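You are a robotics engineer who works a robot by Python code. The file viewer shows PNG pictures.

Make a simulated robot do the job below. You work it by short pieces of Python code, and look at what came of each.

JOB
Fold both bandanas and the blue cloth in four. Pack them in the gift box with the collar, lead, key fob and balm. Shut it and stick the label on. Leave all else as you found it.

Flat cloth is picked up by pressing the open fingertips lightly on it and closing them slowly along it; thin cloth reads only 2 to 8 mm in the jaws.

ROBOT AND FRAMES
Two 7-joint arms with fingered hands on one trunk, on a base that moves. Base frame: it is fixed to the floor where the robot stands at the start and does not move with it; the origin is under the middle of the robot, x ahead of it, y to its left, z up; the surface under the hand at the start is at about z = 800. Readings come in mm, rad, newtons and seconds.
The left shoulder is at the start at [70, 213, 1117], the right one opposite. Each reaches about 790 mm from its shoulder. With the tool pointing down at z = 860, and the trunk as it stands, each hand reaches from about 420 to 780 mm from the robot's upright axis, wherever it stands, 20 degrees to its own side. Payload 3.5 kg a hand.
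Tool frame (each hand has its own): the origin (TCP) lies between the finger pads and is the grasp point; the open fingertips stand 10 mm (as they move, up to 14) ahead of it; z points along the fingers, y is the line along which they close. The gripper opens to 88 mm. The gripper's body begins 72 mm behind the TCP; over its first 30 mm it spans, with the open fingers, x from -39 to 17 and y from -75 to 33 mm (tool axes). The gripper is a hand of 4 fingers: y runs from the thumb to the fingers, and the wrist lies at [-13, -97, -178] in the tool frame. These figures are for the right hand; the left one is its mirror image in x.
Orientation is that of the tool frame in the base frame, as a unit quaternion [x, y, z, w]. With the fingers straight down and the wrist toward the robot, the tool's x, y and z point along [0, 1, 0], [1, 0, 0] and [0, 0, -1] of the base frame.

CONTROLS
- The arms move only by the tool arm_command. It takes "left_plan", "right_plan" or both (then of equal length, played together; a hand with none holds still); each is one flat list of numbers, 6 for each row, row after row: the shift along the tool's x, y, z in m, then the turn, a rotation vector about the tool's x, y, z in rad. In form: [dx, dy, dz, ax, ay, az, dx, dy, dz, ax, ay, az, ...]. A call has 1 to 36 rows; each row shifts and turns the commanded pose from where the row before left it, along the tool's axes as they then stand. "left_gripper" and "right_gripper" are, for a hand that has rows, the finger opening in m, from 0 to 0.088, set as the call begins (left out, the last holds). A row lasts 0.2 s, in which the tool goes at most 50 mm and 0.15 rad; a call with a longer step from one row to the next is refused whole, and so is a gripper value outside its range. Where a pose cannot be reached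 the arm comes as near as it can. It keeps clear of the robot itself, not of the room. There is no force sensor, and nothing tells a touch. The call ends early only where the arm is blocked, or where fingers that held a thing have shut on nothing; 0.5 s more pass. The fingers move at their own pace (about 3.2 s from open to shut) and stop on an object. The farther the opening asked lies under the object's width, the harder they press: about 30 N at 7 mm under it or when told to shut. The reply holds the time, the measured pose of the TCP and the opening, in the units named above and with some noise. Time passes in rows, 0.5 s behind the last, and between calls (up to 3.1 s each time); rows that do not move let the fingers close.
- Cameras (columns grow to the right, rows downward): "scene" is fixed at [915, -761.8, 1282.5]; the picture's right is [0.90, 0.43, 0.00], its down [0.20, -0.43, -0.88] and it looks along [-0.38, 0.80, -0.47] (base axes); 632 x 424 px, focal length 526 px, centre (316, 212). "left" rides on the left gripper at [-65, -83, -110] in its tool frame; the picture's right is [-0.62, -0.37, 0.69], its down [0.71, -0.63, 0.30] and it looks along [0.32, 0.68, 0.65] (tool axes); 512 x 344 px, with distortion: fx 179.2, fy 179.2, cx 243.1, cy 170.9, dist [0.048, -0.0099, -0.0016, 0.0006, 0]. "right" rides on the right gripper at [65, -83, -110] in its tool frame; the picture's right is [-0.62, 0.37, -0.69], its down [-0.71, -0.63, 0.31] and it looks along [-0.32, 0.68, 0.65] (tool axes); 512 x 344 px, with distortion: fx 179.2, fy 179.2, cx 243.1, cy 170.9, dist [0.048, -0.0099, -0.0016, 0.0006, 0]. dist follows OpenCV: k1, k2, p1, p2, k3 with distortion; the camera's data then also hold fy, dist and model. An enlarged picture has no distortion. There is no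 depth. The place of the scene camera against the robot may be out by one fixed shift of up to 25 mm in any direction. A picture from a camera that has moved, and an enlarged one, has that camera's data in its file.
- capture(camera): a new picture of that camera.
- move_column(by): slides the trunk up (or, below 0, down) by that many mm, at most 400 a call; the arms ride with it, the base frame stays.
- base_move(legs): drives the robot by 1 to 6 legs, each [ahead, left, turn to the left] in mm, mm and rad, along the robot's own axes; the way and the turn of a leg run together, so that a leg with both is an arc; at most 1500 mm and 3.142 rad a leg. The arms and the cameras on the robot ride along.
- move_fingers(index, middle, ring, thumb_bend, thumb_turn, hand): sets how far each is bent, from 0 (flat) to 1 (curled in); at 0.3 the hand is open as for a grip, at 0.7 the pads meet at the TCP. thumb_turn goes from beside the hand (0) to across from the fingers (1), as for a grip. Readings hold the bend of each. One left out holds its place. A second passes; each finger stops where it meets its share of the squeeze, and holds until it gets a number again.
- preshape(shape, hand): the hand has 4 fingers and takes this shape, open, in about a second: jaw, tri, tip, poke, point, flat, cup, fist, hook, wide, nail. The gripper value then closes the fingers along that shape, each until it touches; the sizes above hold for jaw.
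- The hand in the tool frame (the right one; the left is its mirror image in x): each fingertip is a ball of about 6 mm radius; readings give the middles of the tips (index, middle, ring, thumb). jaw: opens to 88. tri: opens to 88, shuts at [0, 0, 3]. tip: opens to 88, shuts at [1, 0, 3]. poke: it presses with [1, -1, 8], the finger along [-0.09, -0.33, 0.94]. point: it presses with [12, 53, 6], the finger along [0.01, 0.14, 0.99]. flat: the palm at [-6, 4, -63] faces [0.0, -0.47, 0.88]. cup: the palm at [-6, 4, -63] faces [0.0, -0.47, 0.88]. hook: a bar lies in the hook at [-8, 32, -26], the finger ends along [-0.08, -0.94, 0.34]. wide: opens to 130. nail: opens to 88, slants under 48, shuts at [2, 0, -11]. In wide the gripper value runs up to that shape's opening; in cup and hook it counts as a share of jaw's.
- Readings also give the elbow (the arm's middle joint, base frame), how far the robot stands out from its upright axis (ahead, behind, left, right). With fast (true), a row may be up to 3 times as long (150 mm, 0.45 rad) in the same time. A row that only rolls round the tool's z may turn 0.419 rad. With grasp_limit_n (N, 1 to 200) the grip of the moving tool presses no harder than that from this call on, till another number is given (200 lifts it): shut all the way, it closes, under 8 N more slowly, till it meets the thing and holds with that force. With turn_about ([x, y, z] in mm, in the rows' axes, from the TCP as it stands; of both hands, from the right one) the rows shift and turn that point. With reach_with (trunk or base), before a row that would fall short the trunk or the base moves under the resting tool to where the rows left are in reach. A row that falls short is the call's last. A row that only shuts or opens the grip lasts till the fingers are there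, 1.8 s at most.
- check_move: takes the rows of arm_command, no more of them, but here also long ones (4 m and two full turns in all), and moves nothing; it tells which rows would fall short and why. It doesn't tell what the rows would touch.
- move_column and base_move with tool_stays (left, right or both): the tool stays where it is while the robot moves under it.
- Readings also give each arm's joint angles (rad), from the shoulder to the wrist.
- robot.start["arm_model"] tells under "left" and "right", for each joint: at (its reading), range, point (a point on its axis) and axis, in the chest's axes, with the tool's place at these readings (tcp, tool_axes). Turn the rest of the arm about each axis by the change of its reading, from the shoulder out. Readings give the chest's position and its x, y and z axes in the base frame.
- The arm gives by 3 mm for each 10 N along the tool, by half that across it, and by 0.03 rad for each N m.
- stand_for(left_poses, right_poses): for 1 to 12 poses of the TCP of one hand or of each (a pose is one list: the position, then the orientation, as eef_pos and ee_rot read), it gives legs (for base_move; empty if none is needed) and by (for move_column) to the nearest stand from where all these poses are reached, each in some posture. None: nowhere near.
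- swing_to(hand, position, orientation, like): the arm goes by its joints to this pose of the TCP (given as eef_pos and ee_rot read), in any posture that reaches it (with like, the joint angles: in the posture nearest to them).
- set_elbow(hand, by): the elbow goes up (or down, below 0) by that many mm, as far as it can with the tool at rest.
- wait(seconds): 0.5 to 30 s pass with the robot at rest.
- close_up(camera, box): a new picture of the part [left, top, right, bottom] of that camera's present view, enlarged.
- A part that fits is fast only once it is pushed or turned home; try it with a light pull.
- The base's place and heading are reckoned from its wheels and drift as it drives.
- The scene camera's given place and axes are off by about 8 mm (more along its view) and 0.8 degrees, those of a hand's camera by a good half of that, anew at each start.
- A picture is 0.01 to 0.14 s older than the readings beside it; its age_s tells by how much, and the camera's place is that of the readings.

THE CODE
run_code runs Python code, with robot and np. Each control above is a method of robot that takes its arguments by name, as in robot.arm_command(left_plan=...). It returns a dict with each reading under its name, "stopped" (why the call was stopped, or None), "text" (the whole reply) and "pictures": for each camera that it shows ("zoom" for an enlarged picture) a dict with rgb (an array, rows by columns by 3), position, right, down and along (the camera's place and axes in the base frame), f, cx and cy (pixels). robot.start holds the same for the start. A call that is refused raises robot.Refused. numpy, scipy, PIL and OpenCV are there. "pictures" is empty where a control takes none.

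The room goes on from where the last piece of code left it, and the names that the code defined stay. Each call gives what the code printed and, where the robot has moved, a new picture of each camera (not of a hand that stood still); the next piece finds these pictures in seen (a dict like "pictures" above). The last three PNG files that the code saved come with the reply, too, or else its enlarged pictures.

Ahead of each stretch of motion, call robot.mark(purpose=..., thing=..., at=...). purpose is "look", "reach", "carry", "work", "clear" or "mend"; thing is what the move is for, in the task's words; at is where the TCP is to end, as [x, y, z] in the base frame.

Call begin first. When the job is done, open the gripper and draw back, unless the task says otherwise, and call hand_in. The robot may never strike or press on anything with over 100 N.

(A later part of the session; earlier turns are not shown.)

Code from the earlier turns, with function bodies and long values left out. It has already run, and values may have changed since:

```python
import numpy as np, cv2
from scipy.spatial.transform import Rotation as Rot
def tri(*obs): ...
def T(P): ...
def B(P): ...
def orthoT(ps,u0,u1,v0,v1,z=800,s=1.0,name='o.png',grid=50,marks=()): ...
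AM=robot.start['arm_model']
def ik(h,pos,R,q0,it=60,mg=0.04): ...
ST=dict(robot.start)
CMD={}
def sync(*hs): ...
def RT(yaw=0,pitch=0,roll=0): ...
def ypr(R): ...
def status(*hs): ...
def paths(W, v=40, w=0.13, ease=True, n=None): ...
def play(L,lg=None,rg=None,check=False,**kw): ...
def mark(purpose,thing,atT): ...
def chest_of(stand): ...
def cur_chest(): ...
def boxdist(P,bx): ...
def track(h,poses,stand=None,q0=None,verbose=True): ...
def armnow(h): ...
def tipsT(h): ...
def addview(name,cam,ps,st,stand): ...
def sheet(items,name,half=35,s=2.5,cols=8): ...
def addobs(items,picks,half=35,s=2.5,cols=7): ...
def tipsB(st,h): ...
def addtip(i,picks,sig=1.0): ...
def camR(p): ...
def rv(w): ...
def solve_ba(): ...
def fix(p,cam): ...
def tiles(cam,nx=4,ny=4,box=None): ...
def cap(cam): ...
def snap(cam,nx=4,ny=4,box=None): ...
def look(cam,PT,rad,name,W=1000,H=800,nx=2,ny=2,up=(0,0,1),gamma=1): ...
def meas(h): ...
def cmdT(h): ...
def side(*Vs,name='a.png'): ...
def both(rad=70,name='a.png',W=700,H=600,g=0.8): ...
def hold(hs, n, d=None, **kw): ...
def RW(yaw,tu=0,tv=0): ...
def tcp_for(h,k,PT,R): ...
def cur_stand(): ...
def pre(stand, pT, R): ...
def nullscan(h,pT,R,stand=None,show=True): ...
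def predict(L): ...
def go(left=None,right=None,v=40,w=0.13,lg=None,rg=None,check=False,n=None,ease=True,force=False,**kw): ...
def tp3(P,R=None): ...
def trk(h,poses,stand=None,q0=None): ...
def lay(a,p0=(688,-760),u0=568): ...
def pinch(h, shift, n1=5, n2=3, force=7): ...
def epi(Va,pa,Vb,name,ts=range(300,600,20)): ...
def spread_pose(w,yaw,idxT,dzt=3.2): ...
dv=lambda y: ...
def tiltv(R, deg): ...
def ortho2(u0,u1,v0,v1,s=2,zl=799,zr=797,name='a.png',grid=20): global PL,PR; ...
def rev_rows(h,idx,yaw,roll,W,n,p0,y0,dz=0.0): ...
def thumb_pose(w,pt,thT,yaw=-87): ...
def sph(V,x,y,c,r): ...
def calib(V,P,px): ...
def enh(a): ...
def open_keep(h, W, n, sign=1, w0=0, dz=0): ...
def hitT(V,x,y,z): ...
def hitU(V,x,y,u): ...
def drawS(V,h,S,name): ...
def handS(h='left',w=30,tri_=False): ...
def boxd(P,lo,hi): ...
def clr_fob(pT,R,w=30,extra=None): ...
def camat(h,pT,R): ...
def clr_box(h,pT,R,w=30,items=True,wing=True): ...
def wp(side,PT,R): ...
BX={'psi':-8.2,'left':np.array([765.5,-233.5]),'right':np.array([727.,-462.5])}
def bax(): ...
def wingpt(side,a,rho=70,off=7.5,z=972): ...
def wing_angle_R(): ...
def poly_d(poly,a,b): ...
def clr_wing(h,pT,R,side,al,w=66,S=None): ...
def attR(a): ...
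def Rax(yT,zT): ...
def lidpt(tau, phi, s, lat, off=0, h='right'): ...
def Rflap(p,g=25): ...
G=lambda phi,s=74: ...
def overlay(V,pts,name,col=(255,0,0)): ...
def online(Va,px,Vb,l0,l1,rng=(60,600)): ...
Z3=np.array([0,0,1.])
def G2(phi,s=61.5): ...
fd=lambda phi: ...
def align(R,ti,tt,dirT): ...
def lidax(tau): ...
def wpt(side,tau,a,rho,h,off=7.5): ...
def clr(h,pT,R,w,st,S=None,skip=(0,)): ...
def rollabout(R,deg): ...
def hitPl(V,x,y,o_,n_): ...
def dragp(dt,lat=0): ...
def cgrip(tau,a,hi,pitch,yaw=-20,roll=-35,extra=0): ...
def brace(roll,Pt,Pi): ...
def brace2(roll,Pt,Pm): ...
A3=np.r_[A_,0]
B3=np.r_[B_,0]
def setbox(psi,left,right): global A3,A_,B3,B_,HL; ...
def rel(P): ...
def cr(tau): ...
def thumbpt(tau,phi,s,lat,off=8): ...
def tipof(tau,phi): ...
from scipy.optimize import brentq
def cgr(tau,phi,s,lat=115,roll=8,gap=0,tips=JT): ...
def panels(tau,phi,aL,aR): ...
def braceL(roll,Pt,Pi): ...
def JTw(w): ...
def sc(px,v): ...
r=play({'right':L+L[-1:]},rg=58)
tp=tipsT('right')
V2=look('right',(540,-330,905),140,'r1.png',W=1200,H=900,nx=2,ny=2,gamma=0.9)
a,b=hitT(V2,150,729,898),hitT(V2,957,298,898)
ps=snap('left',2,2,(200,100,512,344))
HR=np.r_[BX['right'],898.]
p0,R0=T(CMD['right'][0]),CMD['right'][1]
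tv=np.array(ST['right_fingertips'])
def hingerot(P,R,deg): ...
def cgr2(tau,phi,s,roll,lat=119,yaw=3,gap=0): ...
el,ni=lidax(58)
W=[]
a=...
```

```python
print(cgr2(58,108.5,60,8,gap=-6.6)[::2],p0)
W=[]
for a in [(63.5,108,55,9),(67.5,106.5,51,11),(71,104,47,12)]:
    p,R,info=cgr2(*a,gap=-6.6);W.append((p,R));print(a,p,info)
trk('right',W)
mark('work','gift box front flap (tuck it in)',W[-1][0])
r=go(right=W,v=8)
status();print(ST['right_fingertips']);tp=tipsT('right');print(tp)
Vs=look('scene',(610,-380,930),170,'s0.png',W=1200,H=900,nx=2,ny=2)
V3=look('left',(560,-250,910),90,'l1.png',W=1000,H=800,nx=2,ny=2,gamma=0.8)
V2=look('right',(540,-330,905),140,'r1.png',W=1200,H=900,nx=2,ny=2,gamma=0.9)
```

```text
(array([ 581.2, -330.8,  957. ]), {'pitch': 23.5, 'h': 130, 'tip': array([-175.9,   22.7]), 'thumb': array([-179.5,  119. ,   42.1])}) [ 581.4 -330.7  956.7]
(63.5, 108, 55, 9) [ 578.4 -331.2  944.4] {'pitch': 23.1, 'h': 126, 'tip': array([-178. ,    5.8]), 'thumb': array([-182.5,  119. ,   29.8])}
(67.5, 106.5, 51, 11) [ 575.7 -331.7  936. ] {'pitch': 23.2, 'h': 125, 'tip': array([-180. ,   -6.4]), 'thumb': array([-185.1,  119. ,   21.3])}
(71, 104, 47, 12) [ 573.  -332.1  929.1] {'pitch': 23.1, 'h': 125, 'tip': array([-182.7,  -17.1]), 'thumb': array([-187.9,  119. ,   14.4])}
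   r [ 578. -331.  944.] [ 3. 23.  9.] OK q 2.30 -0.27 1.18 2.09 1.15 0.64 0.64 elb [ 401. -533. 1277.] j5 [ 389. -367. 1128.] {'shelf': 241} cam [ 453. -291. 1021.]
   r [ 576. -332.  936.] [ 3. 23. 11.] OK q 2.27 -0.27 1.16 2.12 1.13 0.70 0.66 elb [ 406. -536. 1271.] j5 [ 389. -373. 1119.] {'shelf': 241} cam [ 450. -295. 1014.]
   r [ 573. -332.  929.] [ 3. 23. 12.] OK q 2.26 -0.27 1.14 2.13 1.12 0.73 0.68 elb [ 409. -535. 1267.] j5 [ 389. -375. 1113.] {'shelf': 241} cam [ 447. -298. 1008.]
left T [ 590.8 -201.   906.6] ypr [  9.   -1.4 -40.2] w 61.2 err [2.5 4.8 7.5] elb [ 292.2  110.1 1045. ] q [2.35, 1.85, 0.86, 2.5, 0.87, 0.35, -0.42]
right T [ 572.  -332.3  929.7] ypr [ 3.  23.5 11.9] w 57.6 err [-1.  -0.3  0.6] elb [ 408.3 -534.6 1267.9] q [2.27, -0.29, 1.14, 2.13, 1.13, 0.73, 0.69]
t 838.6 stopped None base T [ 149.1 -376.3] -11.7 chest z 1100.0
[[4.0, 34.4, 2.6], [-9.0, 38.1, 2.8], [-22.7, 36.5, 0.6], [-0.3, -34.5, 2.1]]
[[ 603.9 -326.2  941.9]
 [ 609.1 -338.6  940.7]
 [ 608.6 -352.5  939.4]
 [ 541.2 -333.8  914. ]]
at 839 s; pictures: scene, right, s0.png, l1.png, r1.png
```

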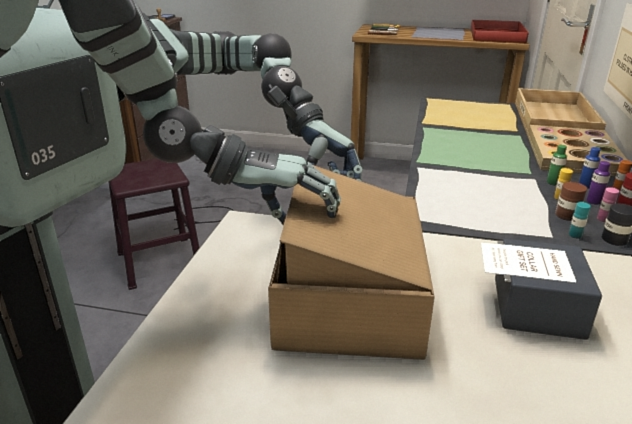

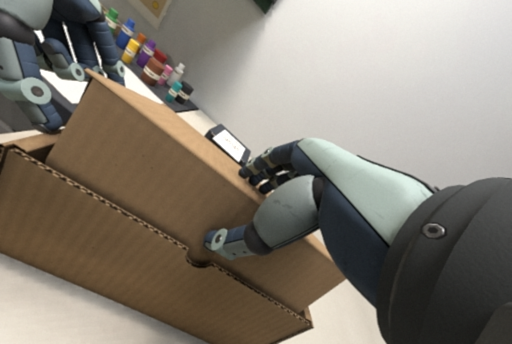

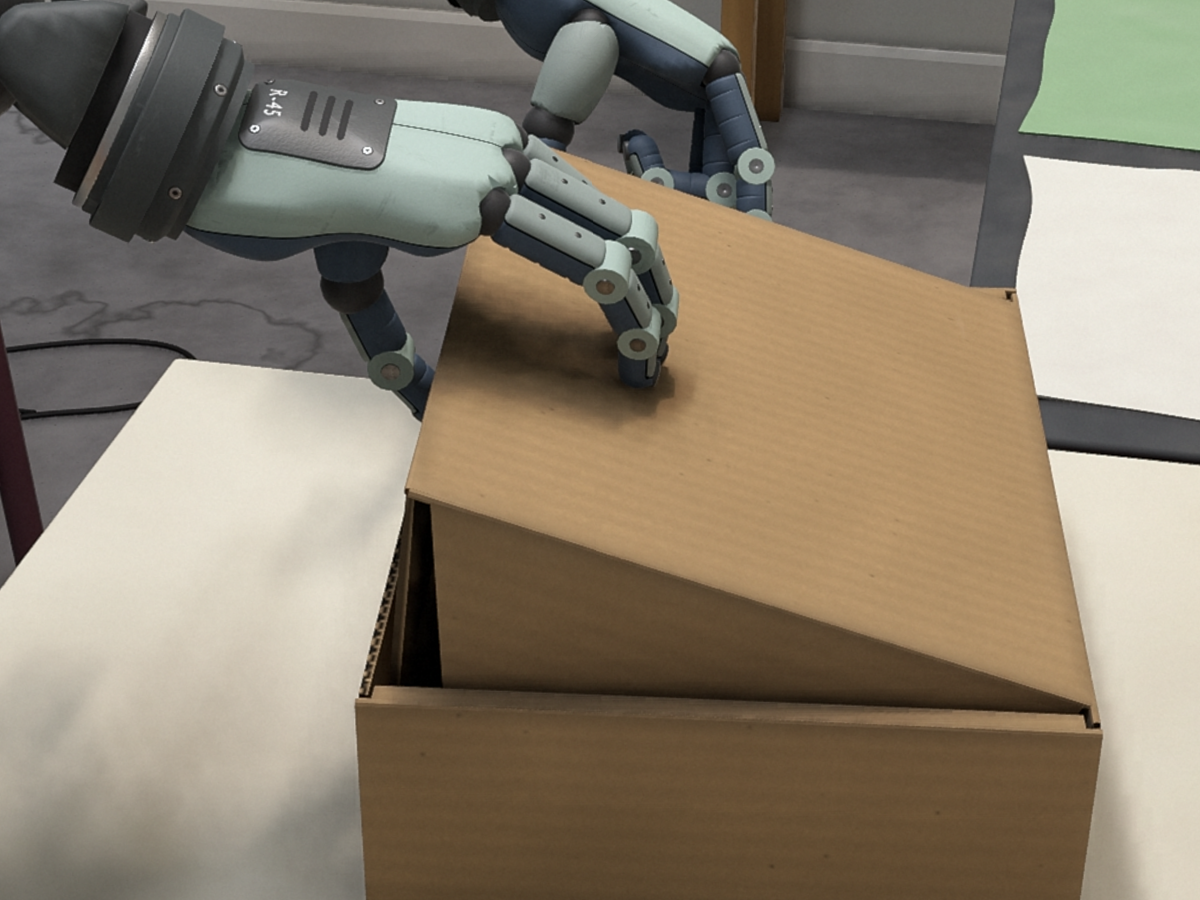

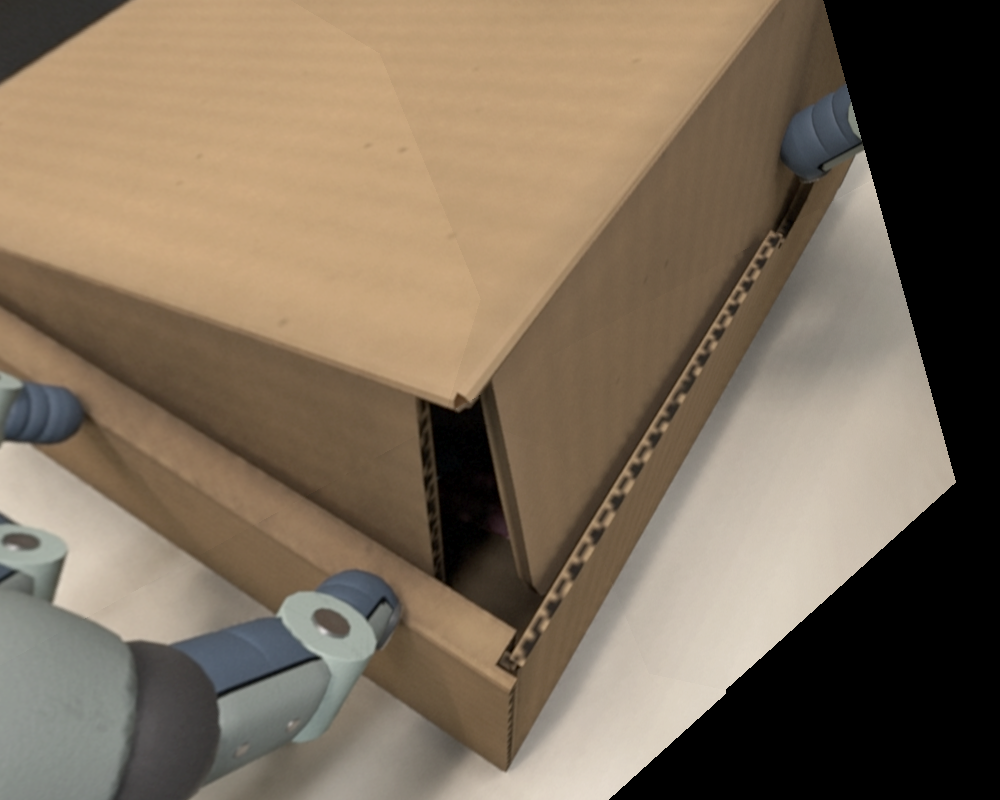

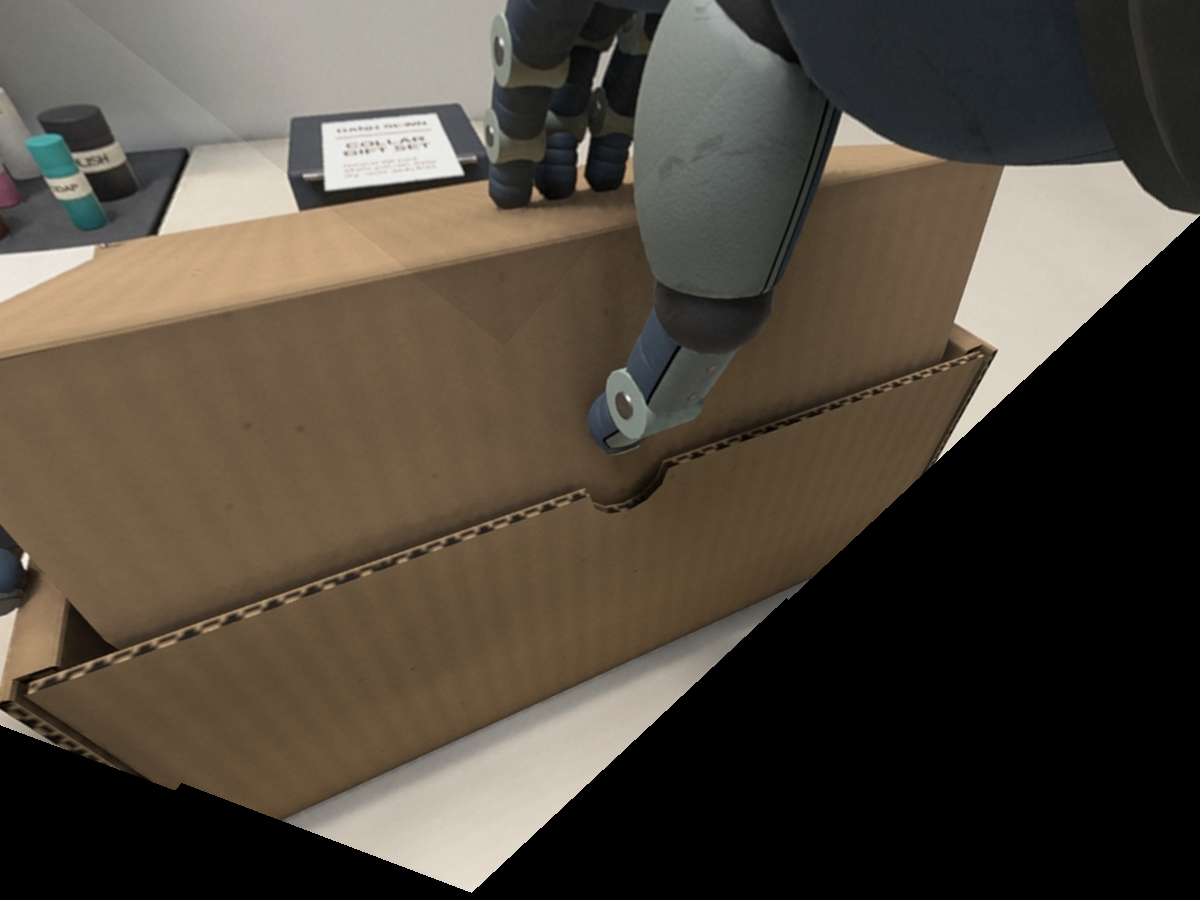

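```python
tv=JTw(64);tv[:3,1]+=[-1,2,1]
def fing(Pm,pitch,roll): R=RT(4,pitch,roll);return tcp_for('right',tv[1],Pm,R),R
W=[fing((605,-339,934.5),15,10),fing((601,-339.5,920),4,7),fing((599,-340,901.5),-4,4)]
for p,R in W: print(p,(p+T(tv@R.T)).round(1).tolist())
trk('right',W)
Lr=paths({'right':W},v=[7,9,7],w=0.1)['right'];n=len(Lr);print(n)
pl,Rl=T(CMD['left'][0]),CMD['left'][1]
Ll=paths({'left':[(pl+[5,14,20],RT(5,-2,-39)),(pl+[25,40,45],RT(-5,-2,-37))]},v=20)['left'];print(len(Ll))
mark('work','gift box lid (press it shut)',W[-1][0])
r=play({'right':Lr+Lr[-1:],'left':[CMD['left']]*(n+1-len(Ll))+Ll},rg=64)
status();print(ST['right_fingertips']);tp=tipsT('right');print(tp)
Vs=look('scene',(640,-360,890),190,'s0.png',W=1200,H=900,nx=3,ny=3)
V2=look('right',(560,-330,900),140,'r1.png',W=1200,H=900,nx=2,ny=2,gamma=0.9)
```

```text
[ 564.7 -334.   928.7] [[600.5, -326.6, 936.5], [605.0, -339.0, 934.5], [604.5, -353.9, 934.5], [528.3, -336.4, 917.9]]
[ 560.3 -334.3  921.5] [[597.0, -326.9, 922.0], [601.0, -339.5, 920.0], [600.5, -354.3, 921.1], [522.6, -336.8, 917.9]]
[ 558.9 -334.5  908.2] [[595.2, -327.3, 903.2], [599.0, -340.0, 901.5], [598.7, -354.7, 903.6], [521.0, -337.1, 909.8]]
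   r [ 565. -334.  929.] [ 4. 15. 10.] OK q 2.26 -0.19 1.19 2.10 1.04 0.55 0.51 elb [ 408. -559. 1274.] j5 [ 400. -383. 1137.] {'shelf': 241} cam [ 451. -297. 1023.]
   r [ 560. -334.  922.] [4. 4. 7.] OK q 2.24 -0.15 1.22 1.99 1.00 0.29 0.36 elb [ 411. -569. 1272.] j5 [ 423. -379. 1155.] {'shelf': 241} cam [ 466. -290. 1033.]
   r [ 559. -335.  908.] [ 4. -4.  4.] OK q 2.21 -0.18 1.21 1.88 1.00 0.11 0.25 elb [ 417. -564. 1263.] j5 [ 444. -370. 1156.] {'shelf': 241} cam [ 480. -283. 1028.]
7
5
left T [ 615.7 -162.1  950.1] ypr [ -4.6  -2.3 -37.4] w 60.8 err [2.3 3.7 6. ] elb [ 310.   111.2 1064.1] q [2.41, 1.77, 1.03, 2.23, 1.04, -0.09, -0.64]
right T [ 558.8 -334.4  907.5] ypr [ 4.2 -4.   3.9] w 62.8 err [-0.1  0.1 -0.7] elb [ 416.6 -564.3 1264. ] q [2.22, -0.19, 1.21, 1.88, 0.99, 0.11, 0.26]
t 841.7 stopped None base T [ 149.2 -376.3] -11.7 chest z 1099.9
[[4.6, 35.4, 4.0], [-8.5, 39.3, 3.1], [-23.5, 38.6, 0.9], [-0.4, -37.8, 1.9]]
[[ 593.4 -327.   901.4]
 [ 598.2 -339.8  901.1]
 [ 598.7 -355.   902.3]
 [ 521.  -337.4  908.2]]
at 842 s; pictures: scene, right, left, s0.png, r1.png
```

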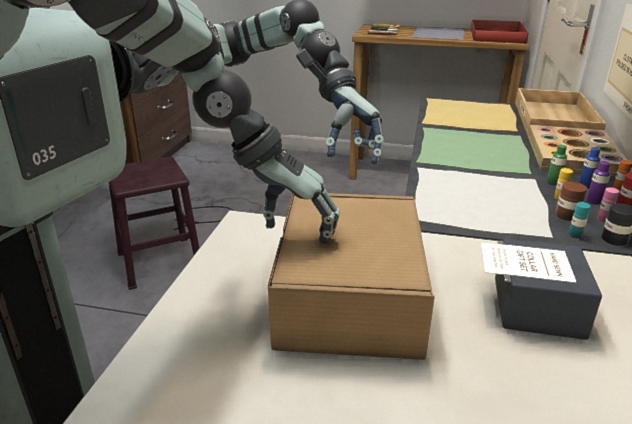

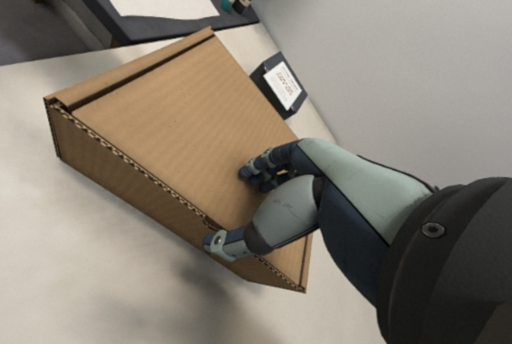

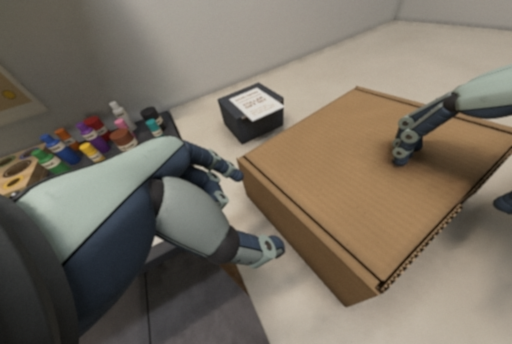

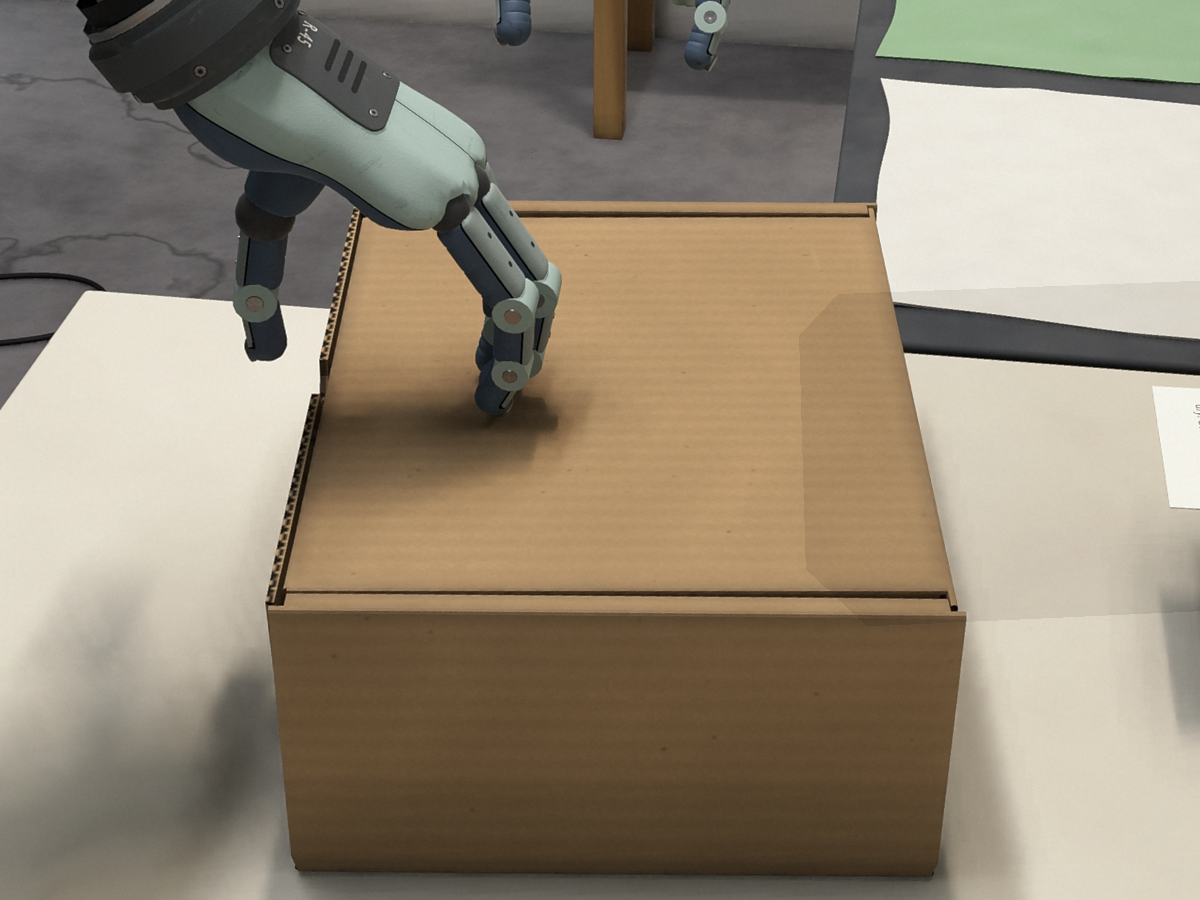

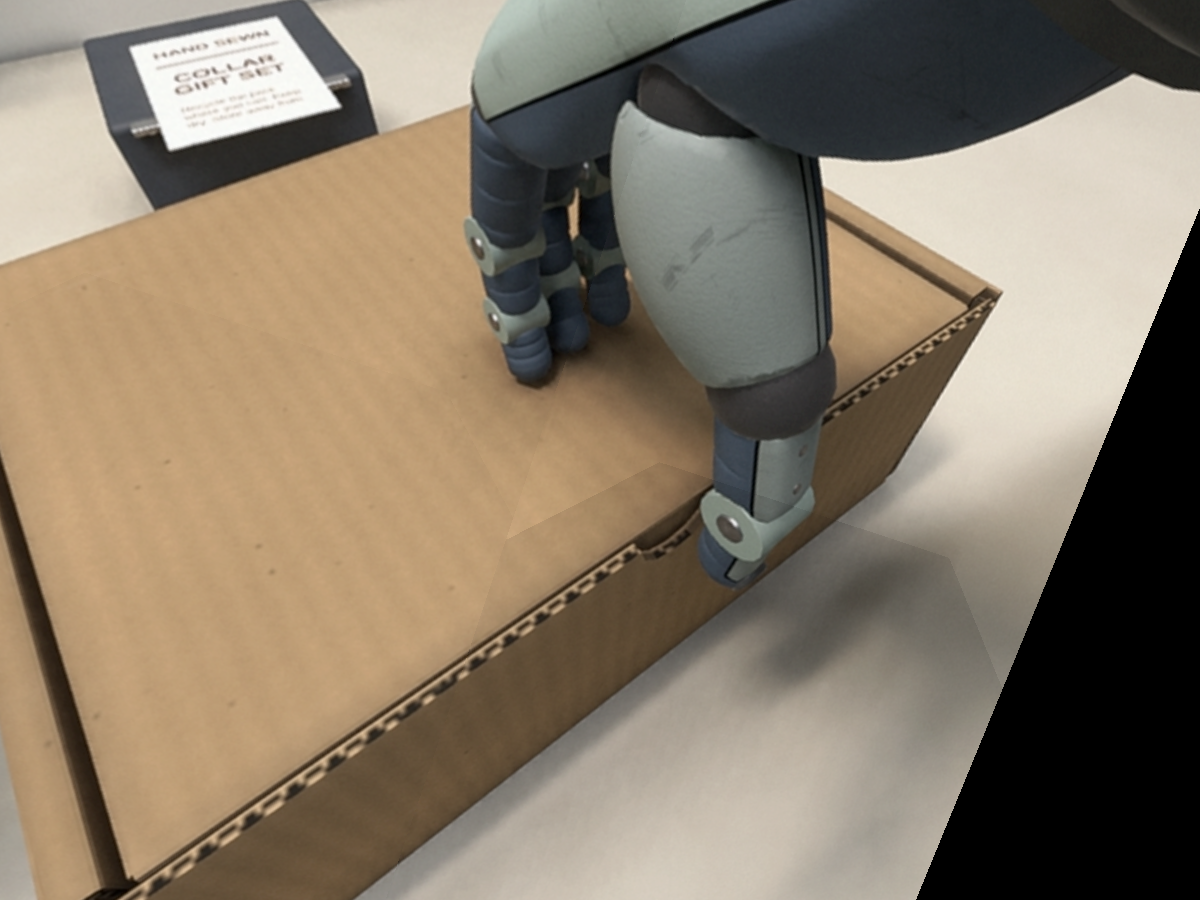

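```python
sync('left')
Vs=look('scene',(880,-300,860),110,'s0.png',W=1200,H=900,nx=3,ny=3)
V3=look('left',(880,-300,860),110,'l1.png',W=1000,H=800,nx=2,ny=2)
V2=look('right',(880,-300,860),110,'r1.png',W=1000,H=800,nx=2,ny=2)
```

```text
at 842 s; pictures: s0.png, l1.png, r1.png
```

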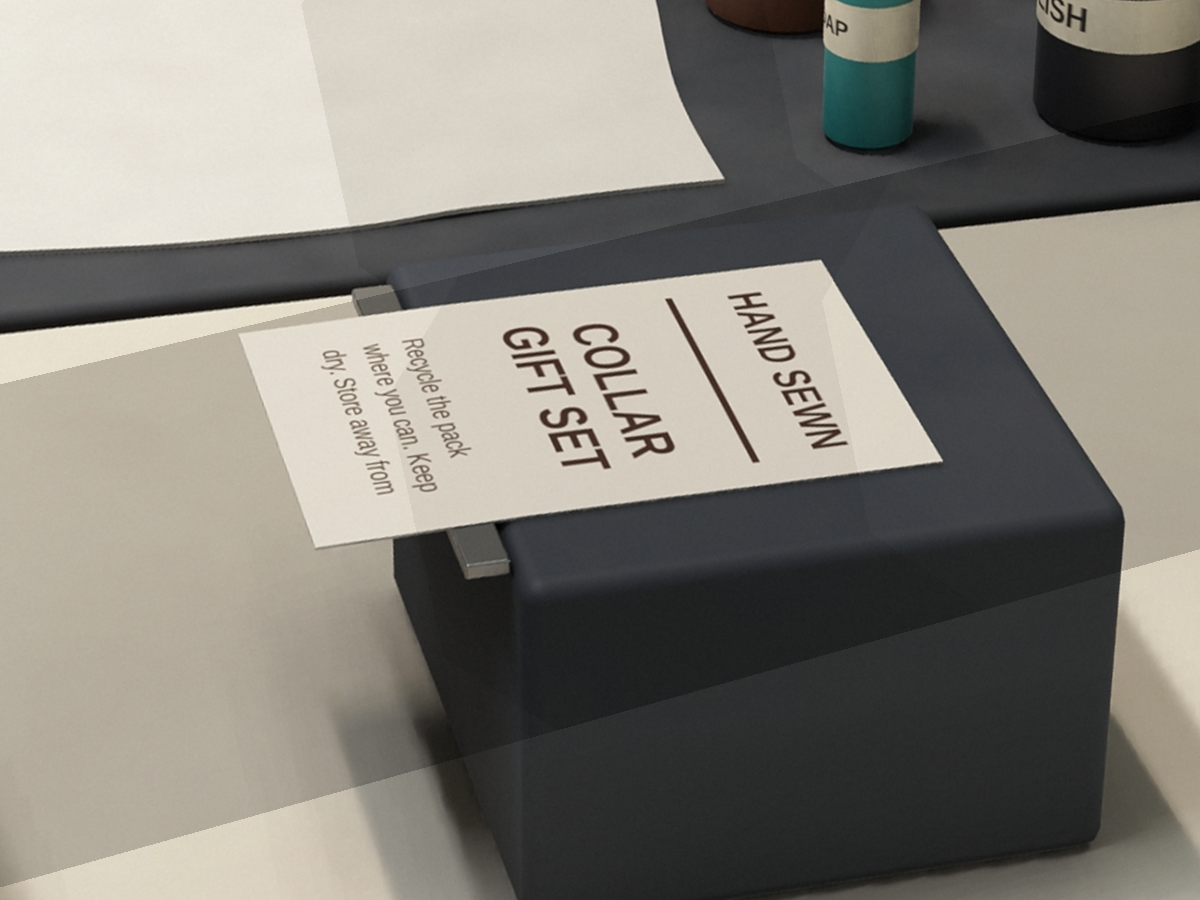

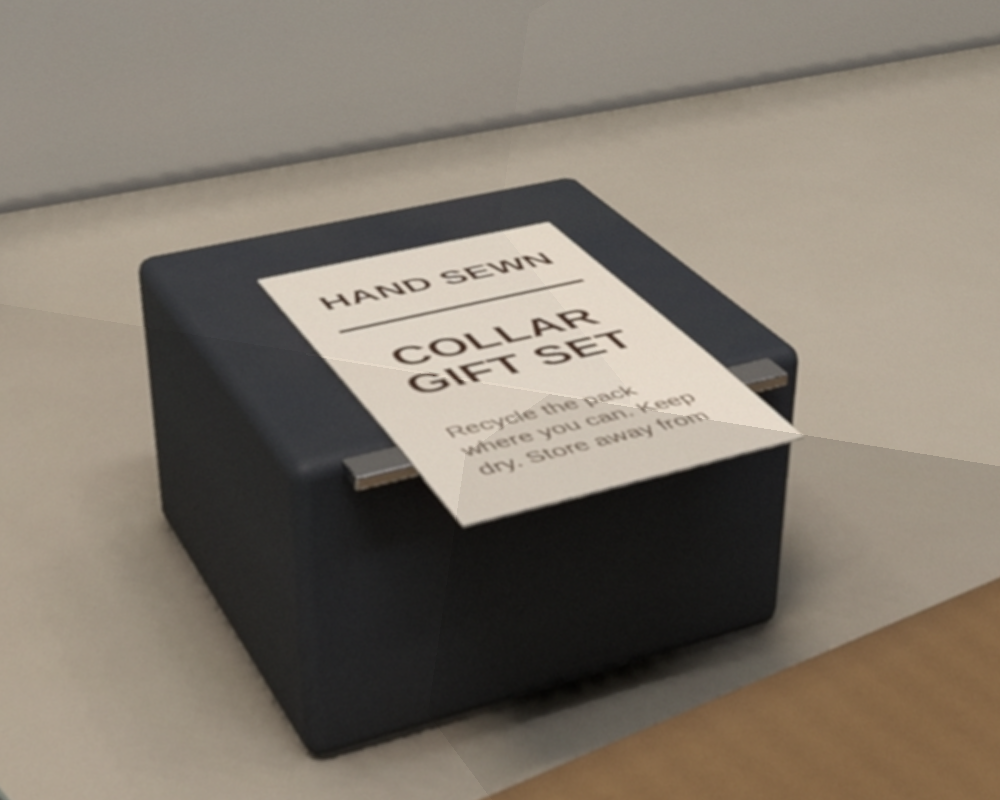

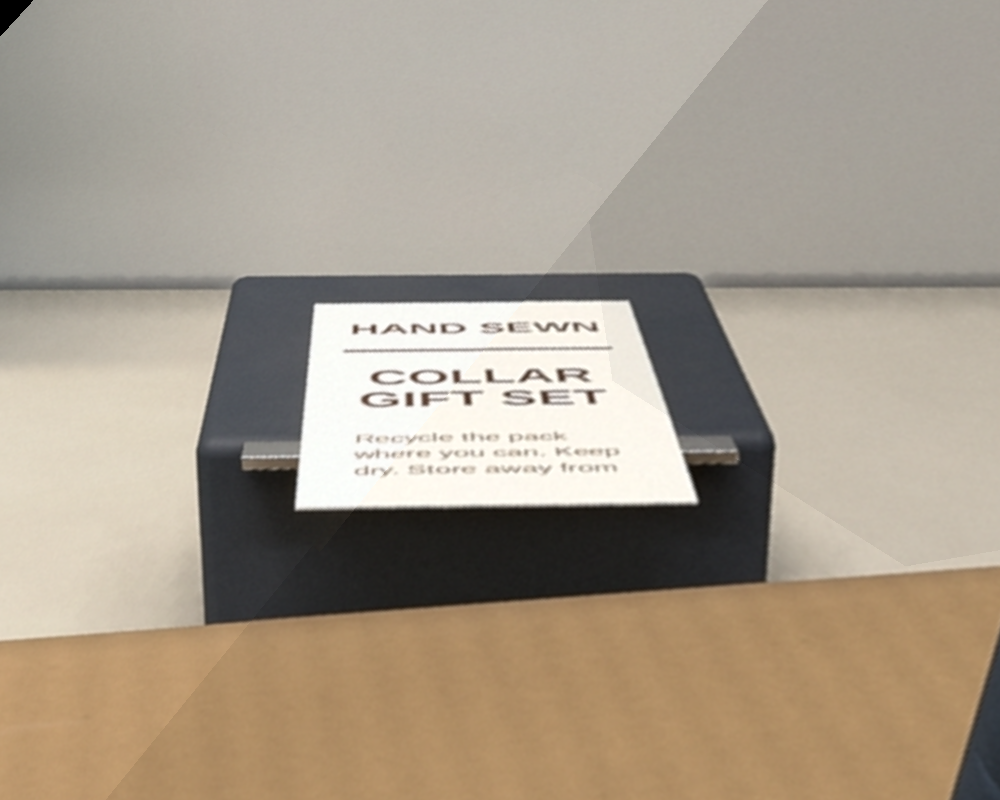

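```python
for nm,l,r_,s in [('near L',(464,526),(296,510),(239,333)),('near R',(802,435),(698,504),(316,548)),('far L',(258,280),(314,303),(821,260)),('far R',(549,222),(628,300),(943,462)),('bar L',(355,481),(242,457),(353,289)),('bar R',(787,374),(738,453),(465,567))]:
    X,res=tri((V3,*l),(V2,*r_),(Vs,*s));X2,res2=tri((V3,*l),(Vs,*s));print(nm,T(X).round(1),res,T(X2).round(1),res2,'left@872.7',hitT(V3,*l,872.7).round(1))
am=robot.start['arm_model']['left'];print({k:v for k,v in am.items() if k!='joints'} if isinstance(am,dict) else '')
print(am)
```

```text
near L [ 818.7 -261.5  869.5] [4.8, 5.8, 1.8] [ 819.6 -264.5  873. ] [0.3, 0.3] left@872.7 [ 820.4 -264.6  872.7]
near R [ 820.1 -337.   869. ] [4.7, 5.9, 1.8] [ 821.  -339.5  872.7] [0.4, 0.4] left@872.7 [ 821.6 -339.5  872.7]
far L [ 932.1 -259.8  869.9] [4.9, 5.9, 1.7] [ 932.2 -263.   873.4] [0.3, 0.3] left@872.7 [ 934.3 -263.5  872.7]
far R [ 933.2 -335.6  869.4] [4.6, 5.8, 2.0] [ 933.3 -338.3  873.1] [0.1, 0.1] left@872.7 [ 934.2 -338.8  872.7]
bar L [ 842.7 -249.3  869.3] [4.4, 5.3, 1.5] [ 843.4 -252.1  872.5] [0.3, 0.3] left@872.7 [ 843.6 -252.   872.7]
bar R [ 843.9 -348.4  868.7] [4.5, 5.7, 1.9] [ 844.5 -350.8  872.3] [0.2, 0.2] left@872.7 [ 844.2 -350.4  872.7]
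{'at': [2.52392, 0.10036, 0.68871, 1.7359, 0.6915, -0.18815, 0.00541], 'range': [[-1.15192, 2.96706], [-0.40143, 2.56563], [-2.56563, 2.56563], [0.03491, 2.51327], [-1.46608, 1.46608], [-2.00713, 2.00713], [-3.00197, 3.00197]], 'point': [[66.8, 146.8, 0.2], [66.8, 214.3, 0.1], [117.6, 223.3, 72.0], [255.5, 225.9, 228.5], [400.0, 83.7, 134.5], [453.3, 83.4, 85.6], [486.2, 83.3, 41.5]], 'axis': [[0.0, -1.0, 0.0013], [-0.8169, 0.0007, 0.5768], [-0.5739, -0.1012, -0.8126], [0.4745, 0.7676, -0.4307], [0.6757, -0.0041, 0.7371], [-0.0058, -1.0, -0.0002], [-0.5977, 0.0033, 0.8017]], 'slides': [False, False, False, False, False, False, False], 'tcp': [549.3, 70.2, -92.7], 'tool_axes': [[0.0014, 1.0, -0.003], [1.0, -0.0015, -0.0051], [-0.0051, -0.003, -1.0]]}
{'at': [2.52392, 0.10036, 0.68871, 1.7359, 0.6915, -0.18815, 0.00541], 'range': [[-1.15192, 2.96706], [-0.40143, 2.56563], [-2.56563, 2.56563], [0.03491, 2.51327], [-1.46608, 1.46608], [-2.00713, 2.00713], [-3.00197, 3.00197]], 'point': [[66.8, 146.8, 0.2], [66.8, 214.3, 0.1], [117.6, 223.3, 72.0], [255.5, 225.9, 228.5], [400.0, 83.7, 134.5], [453.3, 83.4, 85.6], [486.2, 83.3, 41.5]], 'axis': [[0.0, -1.0, 0.0013], [-0.8169, 0.0007, 0.5768], [-0.5739, -0.1012, -0.8126], [0.4745, 0.7676, -0.4307], [0.6757, -0.0041, 0.7371], [-0.0058, -1.0, -0.0002], [-0.5977, 0.0033, 0.8017]], 'slides': [False, False, False, False, False, False, False], 'tcp': [549.3, 70.2, -92.7], 'tool_axes': [[0.0014, 1.0, -0.003], [1.0, -0.0015, -0.0051], [-0.0051, -0.003, -1.0]]}
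at 842 s; pictures: none, as the robot has not moved
```

```python
def Rup(beta,yaw=0,bank=0):
    b=np.radians(beta);a=np.radians(yaw);d=np.array([np.cos(a),np.sin(a),0])
    R=Rax(-np.sin(b)*d-np.cos(b)*Z3,np.cos(b)*d-np.sin(b)*Z3)
    return Rot.from_rotvec(B(d)*np.radians(bank)).as_matrix()@R
FA=np.array([0,0.598,0.8017])
def spin(R,deg): return R@Rot.from_rotvec(FA*np.radians(deg)).as_matrix()
setbox(7.6,(712.,-200.),(742.,-428.));HR=np.r_[BX['right'],898.]
def boxclr(C,r):
    D=C-HR;a,b,z=D@A3,D@B3,C[:,2]
    d1=np.linalg.norm(np.c_[np.maximum(0,np.maximum(a-3,-192-a)),np.maximum(0,np.maximum(b-243,-12-b)),np.maximum(0,z-900)],axis=1)-r
    d2=np.linalg.norm(np.c_[np.maximum(0,843-C[:,0]),np.maximum(0,np.maximum(C[:,1]+241,-362-C[:,1])),np.maximum(0,z-873)],axis=1)-r
    return (round(d1.min()),int(d1.argmin())),(round(d2.min()),int(d2.argmin()))
def hc(h,p,R,w,S=None):
    S=handS(h,w) if S is None else S;return boxclr(T(B(np.array(p,float))+S[:,:3]@R.T),S[:,3])
R0=CMD['left'][1];Rt=Rup(35)
for sg in (1,-1):
    print('dir',sg,[round(np.degrees(Rot.from_matrix(spin(R0,sg*d).T@Rt).magnitude())) for d in (0,50,100,130,150,180,210)])
```

```text
dir 1 [166, 146, 100, 74, 58, 40, 40]
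dir -1 [166, 119, 74, 51, 40, 40, 58]
at 842 s; pictures: none, as the robot has not moved
```

```python
def viaspin(R0,Rt,tot,fr):
    Re=spin(R0,tot);D=Rot.from_matrix(Rt@Re.T).as_rotvec()
    return Rot.from_rotvec(D*fr).as_matrix()@spin(R0,tot*fr)
PG=np.array([830.,-302,873])
for tot in (165,-165):
    print('spin',tot,'rest',np.degrees(Rot.from_matrix(Rt@spin(R0,tot).T).magnitude()).round())
    W=[(p,viaspin(R0,Rt,tot,f)) for p,f in [((660,-185,985),.2),((715,-230,1000),.45),((770,-275,985),.72),((808,-300,925),1)]]
    W+=[((815,-302,885),Rup(30)),(PG,Rup(18)),(PG+[12,0,58],Rup(38)),((780,-302,1020),Rup(38)),((600,-320,990),Rup(38,7)),((590,-325,915),Rup(38,7))]
    trk('left',W);print([hc('left',p,R,30) for p,R in W])
```

```text
spin 165 rest 47.0
   l [ 660 -185  985] [-32.   4.  -9.] OK q 2.42 1.34 1.02 2.05 1.02 -0.15 -1.07 elb [ 390.   85. 1158.] j5 [ 547.  -68. 1204.] {'shelf': 658} cam [ 559. -177. 1098.]
   l [ 715 -230 1000] [-68. -10.  20.] OK q 2.37 0.88 0.98 1.81 0.98 -0.23 -1.71 elb [ 457.   -0. 1235.] j5 [ 602. -170. 1241.] {'shelf': 658} cam [ 599. -203. 1095.]
   l [ 770 -275  985] [-109.  -38.   30.] OK q 2.30 0.49 0.83 1.55 0.91 -0.35 -2.50 elb [ 495. -102. 1265.] j5 [ 642. -266. 1226.] {'shelf': 630} cam [ 674. -213. 1086.]
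   l [ 808 -300  925] [-180.  -55.    0.] OK q 2.31 -0.03 0.13 1.45 0.20 -0.55 -2.96 elb [ 490. -238. 1276.] j5 [ 664. -306. 1154.] {'shelf': 595} cam [ 766. -235. 1056.]
   l [ 815 -302  885] [-180.  -60.    0.] OK q 2.22 -0.05 0.12 1.49 0.20 -0.34 -2.94 elb [ 503. -245. 1255.] j5 [ 661. -310. 1111.] {'shelf': 588} cam [ 761. -237. 1012.]
   l [ 830. -302.  873.] [-180.  -72.    0.] OK q 2.17 -0.08 0.11 1.55 0.23 -0.03 -2.89 elb [ 507. -256. 1242.] j5 [ 648. -314. 1078.] {'shelf': 579} cam [ 751. -237.  986.]
   l [ 842. -302.  931.] [-180.  -52.    0.] OK q 2.19 -0.05 0.07 1.18 0.14 -0.75 -2.96 elb [ 507. -245. 1248.] j5 [ 701. -306. 1155.] {'shelf': 582} cam [ 806. -237. 1064.]
   l [ 780 -302 1020] [-180.  -52.    0.] OK q 2.54 -0.06 0.12 1.48 0.16 -0.80 -2.93 elb [ 443. -234. 1326.] j5 [ 637. -304. 1241.] {'shelf': 597} cam [ 744. -237. 1153.]
   l [ 600 -320  990] [-173.  -52.    0.] OK q 2.92 -0.09 0.40 2.20 0.22 -0.50 -2.52 elb [ 342. -229. 1379.] j5 [ 476. -328. 1230.] {'shelf': 511} cam [ 557. -260. 1123.]
   l [ 590 -325  915] [-173.  -52.    0.] OK q 2.72 -0.16 0.41 2.26 0.22 -0.25 -2.44 elb [ 386. -263. 1353.] j5 [ 479. -340. 1165.] {'shelf': 501} cam [ 547. -265. 1048.]
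[((77, 0), (197, 0)), ((88, 0), (164, 0)), ((72, 1), (117, 0)), ((30, 2), (50, 0)), ((-2, 7), (27, 16)), ((0, 13), (11, 0)), ((58, 6), (35, 0)), ((102, 1), (142, 0)), ((65, 0), (258, 16)), ((-7, 1), (239, 16))]
spin -165 rest 37.0
   l [ 660 -185  985] [ 19. -23. -46.] OK q 2.42 1.47 1.01 2.11 1.05 -0.09 0.10 elb [ 368.   99. 1129.] j5 [ 532.  -44. 1181.] {'shelf': 658} cam [ 622. -162. 1131.]
   l [ 715 -230 1000] [ 56. -46. -43.] OK q 2.33 1.11 1.04 1.96 1.07 -0.09 1.03 elb [ 433.   46. 1194.] j5 [ 578. -123. 1212.] {'shelf': 658} cam [ 709. -188. 1146.]
   l [ 770 -275  985] [117. -58. -20.] OK q 2.17 0.73 1.11 1.69 1.16 -0.12 1.91 elb [ 497.  -45. 1222.] j5 [ 630. -224. 1216.] {'shelf': 658} cam [ 762. -209. 1122.]
   l [ 808 -300  925] [-180.  -55.    0.] OK q 1.94 0.38 1.15 1.24 1.26 -0.14 2.65 elb [ 541. -150. 1191.] j5 [ 687. -317. 1172.] {'shelf': 598} cam [ 766. -235. 1056.]
   l [ 815 -302  885] [-180.  -60.    0.] OK q 1.86 0.41 1.13 1.32 1.15 0.03 2.71 elb [ 547. -142. 1167.] j5 [ 683. -314. 1125.] {'shelf': 597} cam [ 761. -237. 1012.]
   l [ 830. -302.  873.] [-180.  -72.    0.] OK q 1.82 0.45 1.09 1.45 1.01 0.31 2.77 elb [ 548. -129. 1153.] j5 [ 668. -307. 1088.] {'shelf': 596} cam [ 751. -237.  986.]
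   l [ 842. -302.  931.] [-180.  -52.    0.] OK q 1.90 0.20 1.05 0.83 1.27 -0.34 2.44 elb [ 544. -201. 1182.] j5 [ 726. -330. 1178.] {'shelf': 598} cam [ 806. -237. 1064.]
   l [ 780 -302 1020] [-180.  -52.    0.] OK q 2.15 0.33 1.14 1.21 1.43 -0.36 2.61 elb [ 517. -158. 1247.] j5 [ 661. -328. 1266.] {'shelf': 592} cam [ 744. -237. 1153.]
   l [ 600 -320  990] [-173.  -52.    0.] NO 91/91 q 2.29 0.48 1.19 1.78 1.43 -0.49 2.96 elb [ 492. -110. 1272.] j5 [ 564. -321. 1264.] {'shelf': 559} cam [ 557. -260. 1123.]
   l [ 590 -325  915] [-173.  -52.    0.] NO 107/107 q 1.93 0.63 1.38 1.89 1.43 -0.17 2.96 elb [ 527.  -79. 1184.] j5 [ 585. -294. 1178.] {'shelf': 561} cam [ 547. -265. 1048.]
[((69, 0), (196, 0)), ((77, 0), (157, 0)), ((69, 1), (114, 0)), ((30, 2), (50, 0)), ((-2, 7), (27, 16)), ((0, 13), (11, 0)), ((58, 6), (35, 0)), ((102, 1), (142, 0)), ((65, 0), (258, 16)), ((-7, 1), (239, 16))]
at 842 s; pictures: none, as the robot has not moved
```

```python
rng=np.random.default_rng(0)
def sols(h,pT,R,stand=None,n=70):
    c,Rc=chest_of(stand) if stand is not None else cur_chest();lo,hi=np.array(AM[h]['range']).T;out=[]
    for i in range(n):
        q0=lo+(hi-lo)*rng.uniform(.1,.9,7);q0[0]=rng.uniform(.5,2.7);q0[1]=rng.uniform(0,1.6);q0[2]=rng.uniform(-.8,1.8)
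        q,e,P=ik(h,Rc.T@(B(np.array(pT,float))-c),Rc.T@R,q0,it=80)
        if e<1: out.append((np.minimum(q-lo,hi-q).min(),q,T(P@Rc.T+c)))
    return out
def showsols(h,pT,R,stand=None,k=3):
    o=sols(h,pT,R,stand)
    for sg in (1,-1):
        oo=sorted([x for x in o if x[1][6]*sg>0],key=lambda x:-x[0])[:k]
        for m,q,P in oo: print('    m %.2f'%m,'q',' '.join('%.2f'%a for a in q),'elb',P[3].round(),'j5',P[4].round())
for nm,p,R in [('pick yaw0',PG,Rup(24)),('pick yaw-20',PG,Rup(22,-20)),('place yaw7',(595,-325,915),Rup(38,7)),('place yaw-13',(595,-325,915),Rup(38,-13)),('side pick',(830,-274,873),RT(-62,55,0)),('side place',(595,-297,915),RT(-55,50,0))]:
    print(nm,hc('left',p,R,4));showsols('left',p,R,k=2)
```

```text
pick yaw0 ((3, 11), (4, 16))
    m 0.32 q 1.74 0.45 1.26 1.32 1.14 0.24 2.65 elb [ 551. -132. 1138.] j5 [ 686. -306. 1103.]
    m 0.32 q 1.74 0.45 1.26 1.32 1.14 0.24 2.64 elb [ 551. -132. 1137.] j5 [ 686. -306. 1103.]
    m 0.20 q 2.17 -0.20 -0.09 1.49 -0.01 -0.21 -2.77 elb [ 498. -283. 1240.] j5 [ 661. -309. 1089.]
    m 0.16 q 2.17 -0.24 -0.14 1.49 -0.07 -0.20 -2.72 elb [ 495. -292. 1238.] j5 [ 661. -309. 1089.]
pick yaw-20 ((4, 11), (5, 16))
    m 0.64 q 1.86 0.58 1.03 1.48 0.83 0.11 2.35 elb [ 538.  -91. 1160.] j5 [ 676. -254. 1094.]
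    m 0.62 q 1.90 0.56 0.96 1.49 0.78 0.08 2.39 elb [ 537.  -95. 1168.] j5 [ 675. -255. 1094.]
    m 0.08 q 2.11 -0.32 -0.49 1.52 -0.55 -0.02 -2.92 elb [ 496. -307. 1223.] j5 [ 669. -257. 1091.]
    m 0.08 q 2.10 -0.32 -0.49 1.52 -0.56 -0.01 -2.92 elb [ 495. -307. 1222.] j5 [ 669. -257. 1091.]
place yaw7 ((0, 0), (240, 16))
    m 0.30 q 2.34 0.30 0.95 2.21 1.01 -0.17 -2.61 elb [ 488. -157. 1288.] j5 [ 487. -345. 1167.]
    m 0.29 q 2.50 0.17 0.74 2.22 0.75 -0.21 -2.56 elb [ 456. -185. 1322.] j5 [ 485. -343. 1166.]
place yaw-13 ((0, 0), (240, 16))
    m 0.13 q 2.71 -0.04 0.37 2.31 0.21 -0.16 -2.88 elb [ 399. -227. 1356.] j5 [ 486. -310. 1167.]
    m 0.12 q 2.78 -0.28 0.18 2.31 -0.12 -0.17 -2.82 elb [ 366. -286. 1354.] j5 [ 486. -309. 1167.]
side pick ((-7, 25), (5, 0))
    m 0.24 q 1.20 0.03 -1.04 0.68 1.23 1.75 2.19 elb [ 530. -200.  979.] j5 [ 702. -130.  855.]
    m 0.24 q 1.20 0.03 -1.04 0.67 1.23 1.75 2.19 elb [ 530. -200.  978.] j5 [ 702. -130.  855.]
    m 0.95 q 1.12 0.86 1.50 1.03 -0.52 -0.70 -1.60 elb [ 490.  -15. 1004.] j5 [679. -64. 895.]
    m 0.94 q 1.12 0.86 1.49 1.03 -0.53 -0.70 -1.59 elb [ 491.  -15. 1004.] j5 [679. -64. 895.]
side place ((1, 16), (242, 0))
    m 0.18 q 2.09 0.90 -0.17 2.34 -1.28 0.07 -2.00 elb [ 476.   18. 1163.] j5 [454. -65. 957.]
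    m 0.18 q 2.09 0.91 -0.16 2.34 -1.27 0.07 -2.00 elb [ 474.   20. 1163.] j5 [454. -66. 957.]
at 842 s; pictures: none, as the robot has not moved
```

```python
def tiltB(R,deg,yaw=0):
    return Rot.from_rotvec(Z3*np.radians(yaw)).as_matrix()@Rot.from_rotvec(B(np.array([0,1.,0]))*np.radians(deg)).as_matrix()@R
for yw in (-40,-50,-60):
    R=Rup(8,yw)
    for nm,p,RR_ in [('pick',PG,R),('peel',PG+[6,0,45],tiltB(R,20)),('carry',(720,-315,1000),tiltB(R,20,3)),('place',(598,-326,936),tiltB(R,20,7.6))]:
        print(yw,nm,hc('left',p,RR_,4));showsols('left',p,RR_,k=1)
```

```text
-40 pick ((5, 15), (6, 0))
    m 0.94 q 1.65 0.86 1.23 1.58 0.52 0.13 1.76 elb [ 511.  -18. 1105.] j5 [ 665. -168. 1046.]
    m 0.04 q 0.69 -0.36 -2.53 1.60 0.08 1.57 -0.91 elb [ 435. -303.  897.] j5 [ 636. -230.  962.]
-40 peel ((38, 7), (31, 0))
    m 0.88 q 2.01 0.61 0.82 1.32 0.57 -0.48 2.12 elb [ 524.  -75. 1190.] j5 [ 705. -192. 1129.]
    m 0.14 q 1.93 -0.16 -0.94 1.09 -1.31 -0.03 -2.86 elb [ 531. -258. 1187.] j5 [ 732. -173. 1137.]
-40 carry ((78, 2), (166, 0))
    m 0.60 q 2.34 0.82 0.94 1.91 0.81 -0.29 2.40 elb [ 467.  -15. 1238.] j5 [ 592. -199. 1214.]
-40 place ((14, 2), (244, 16))
    m 0.07 q 1.59 0.95 1.87 2.45 1.38 0.15 2.79 elb [ 496.    4. 1110.] j5 [ 490. -214. 1160.]
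-50 pick ((15, 15), (6, 0))
    m 1.01 q 1.78 0.83 0.97 1.50 0.35 -0.12 1.70 elb [ 513.  -24. 1129.] j5 [ 676. -151. 1044.]
    m 0.09 q 0.93 -0.23 -2.08 1.28 1.37 1.67 -0.09 elb [ 489. -269.  936.] j5 [ 681. -155.  938.]
-50 peel ((43, 7), (31, 0))
    m 0.97 q 2.00 0.61 0.75 1.23 0.43 -0.67 2.01 elb [ 526.  -76. 1184.] j5 [ 718. -170. 1118.]
    m 0.06 q 1.88 0.01 -0.83 0.87 -1.38 -0.13 -2.95 elb [ 545. -212. 1171.] j5 [ 752. -141. 1124.]
-50 carry ((76, 2), (166, 0))
    m 0.67 q 2.27 0.89 1.00 1.85 0.79 -0.39 2.18 elb [ 468.    0. 1217.] j5 [ 607. -174. 1205.]
-50 place ((12, 2), (244, 16))
    m 0.11 q 1.31 1.04 2.15 2.41 1.36 0.08 2.47 elb [ 476.   26. 1071.] j5 [ 504. -182. 1149.]
-60 pick ((27, 21), (6, 0))
    m 1.13 q 1.79 0.80 0.93 1.38 0.30 -0.34 1.57 elb [ 517.  -31. 1130.] j5 [ 693. -138. 1042.]
    m 0.09 q 1.04 -0.18 -1.92 1.09 1.38 1.79 -0.29 elb [ 509. -255.  959.] j5 [ 702. -146.  935.]
-60 peel ((49, 7), (31, 1))
    m 1.00 q 1.91 0.60 0.81 1.06 0.45 -0.86 1.80 elb [ 533.  -81. 1165.] j5 [ 736. -157. 1109.]
    m 0.04 q 1.76 0.25 -0.48 0.49 -1.41 -0.45 -2.96 elb [ 554. -149. 1127.] j5 [ 771. -106. 1095.]
-60 carry ((74, 2), (166, 0))
    m 0.73 q 2.24 0.92 0.97 1.77 0.73 -0.54 1.99 elb [ 468.    5. 1209.] j5 [ 624. -155. 1196.]
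-60 place ((10, 2), (244, 16))
    m 0.17 q 1.30 1.15 2.09 2.34 1.18 -0.04 2.19 elb [ 454.   48. 1074.] j5 [ 520. -156. 1138.]
at 842 s; pictures: none, as the robot has not moved
```

```python
p0,R0=T(CMD['right'][0]),CMD['right'][1]
mark('clear','gift box lid',p0+[0,-25,40])
r=go(right=[(p0+[0,0,10],R0),(p0+[0,-25,40],RT(6,-4,12))],v=[7,20])
status()
Vs=look('scene',(640,-360,890),190,'s0.png',W=1200,H=900,nx=3,ny=3)
V2=look('right',(560,-330,900),140,'r1.png',W=1200,H=900,nx=2,ny=2,gamma=0.9)
```

```text
left T [ 615.8 -162.   950.1] ypr [ -4.6  -2.3 -37.4] w 60.8 err [0.1 0.1 0. ] elb [ 310.   111.2 1064.1] q [2.41, 1.77, 1.03, 2.23, 1.04, -0.09, -0.64]
right T [ 558.2 -359.7  946.9] ypr [ 6.  -4.  12.1] w 62.4 err [-0.6 -0.2 -1.3] elb [ 407.5 -635.9 1275. ] q [2.23, 0.06, 1.26, 2.01, 0.92, 0.11, 0.19]
t 843.8 stopped None base T [ 149.2 -376.3] -11.7 chest z 1099.7
at 844 s; pictures: scene, right, s0.png, r1.png
```

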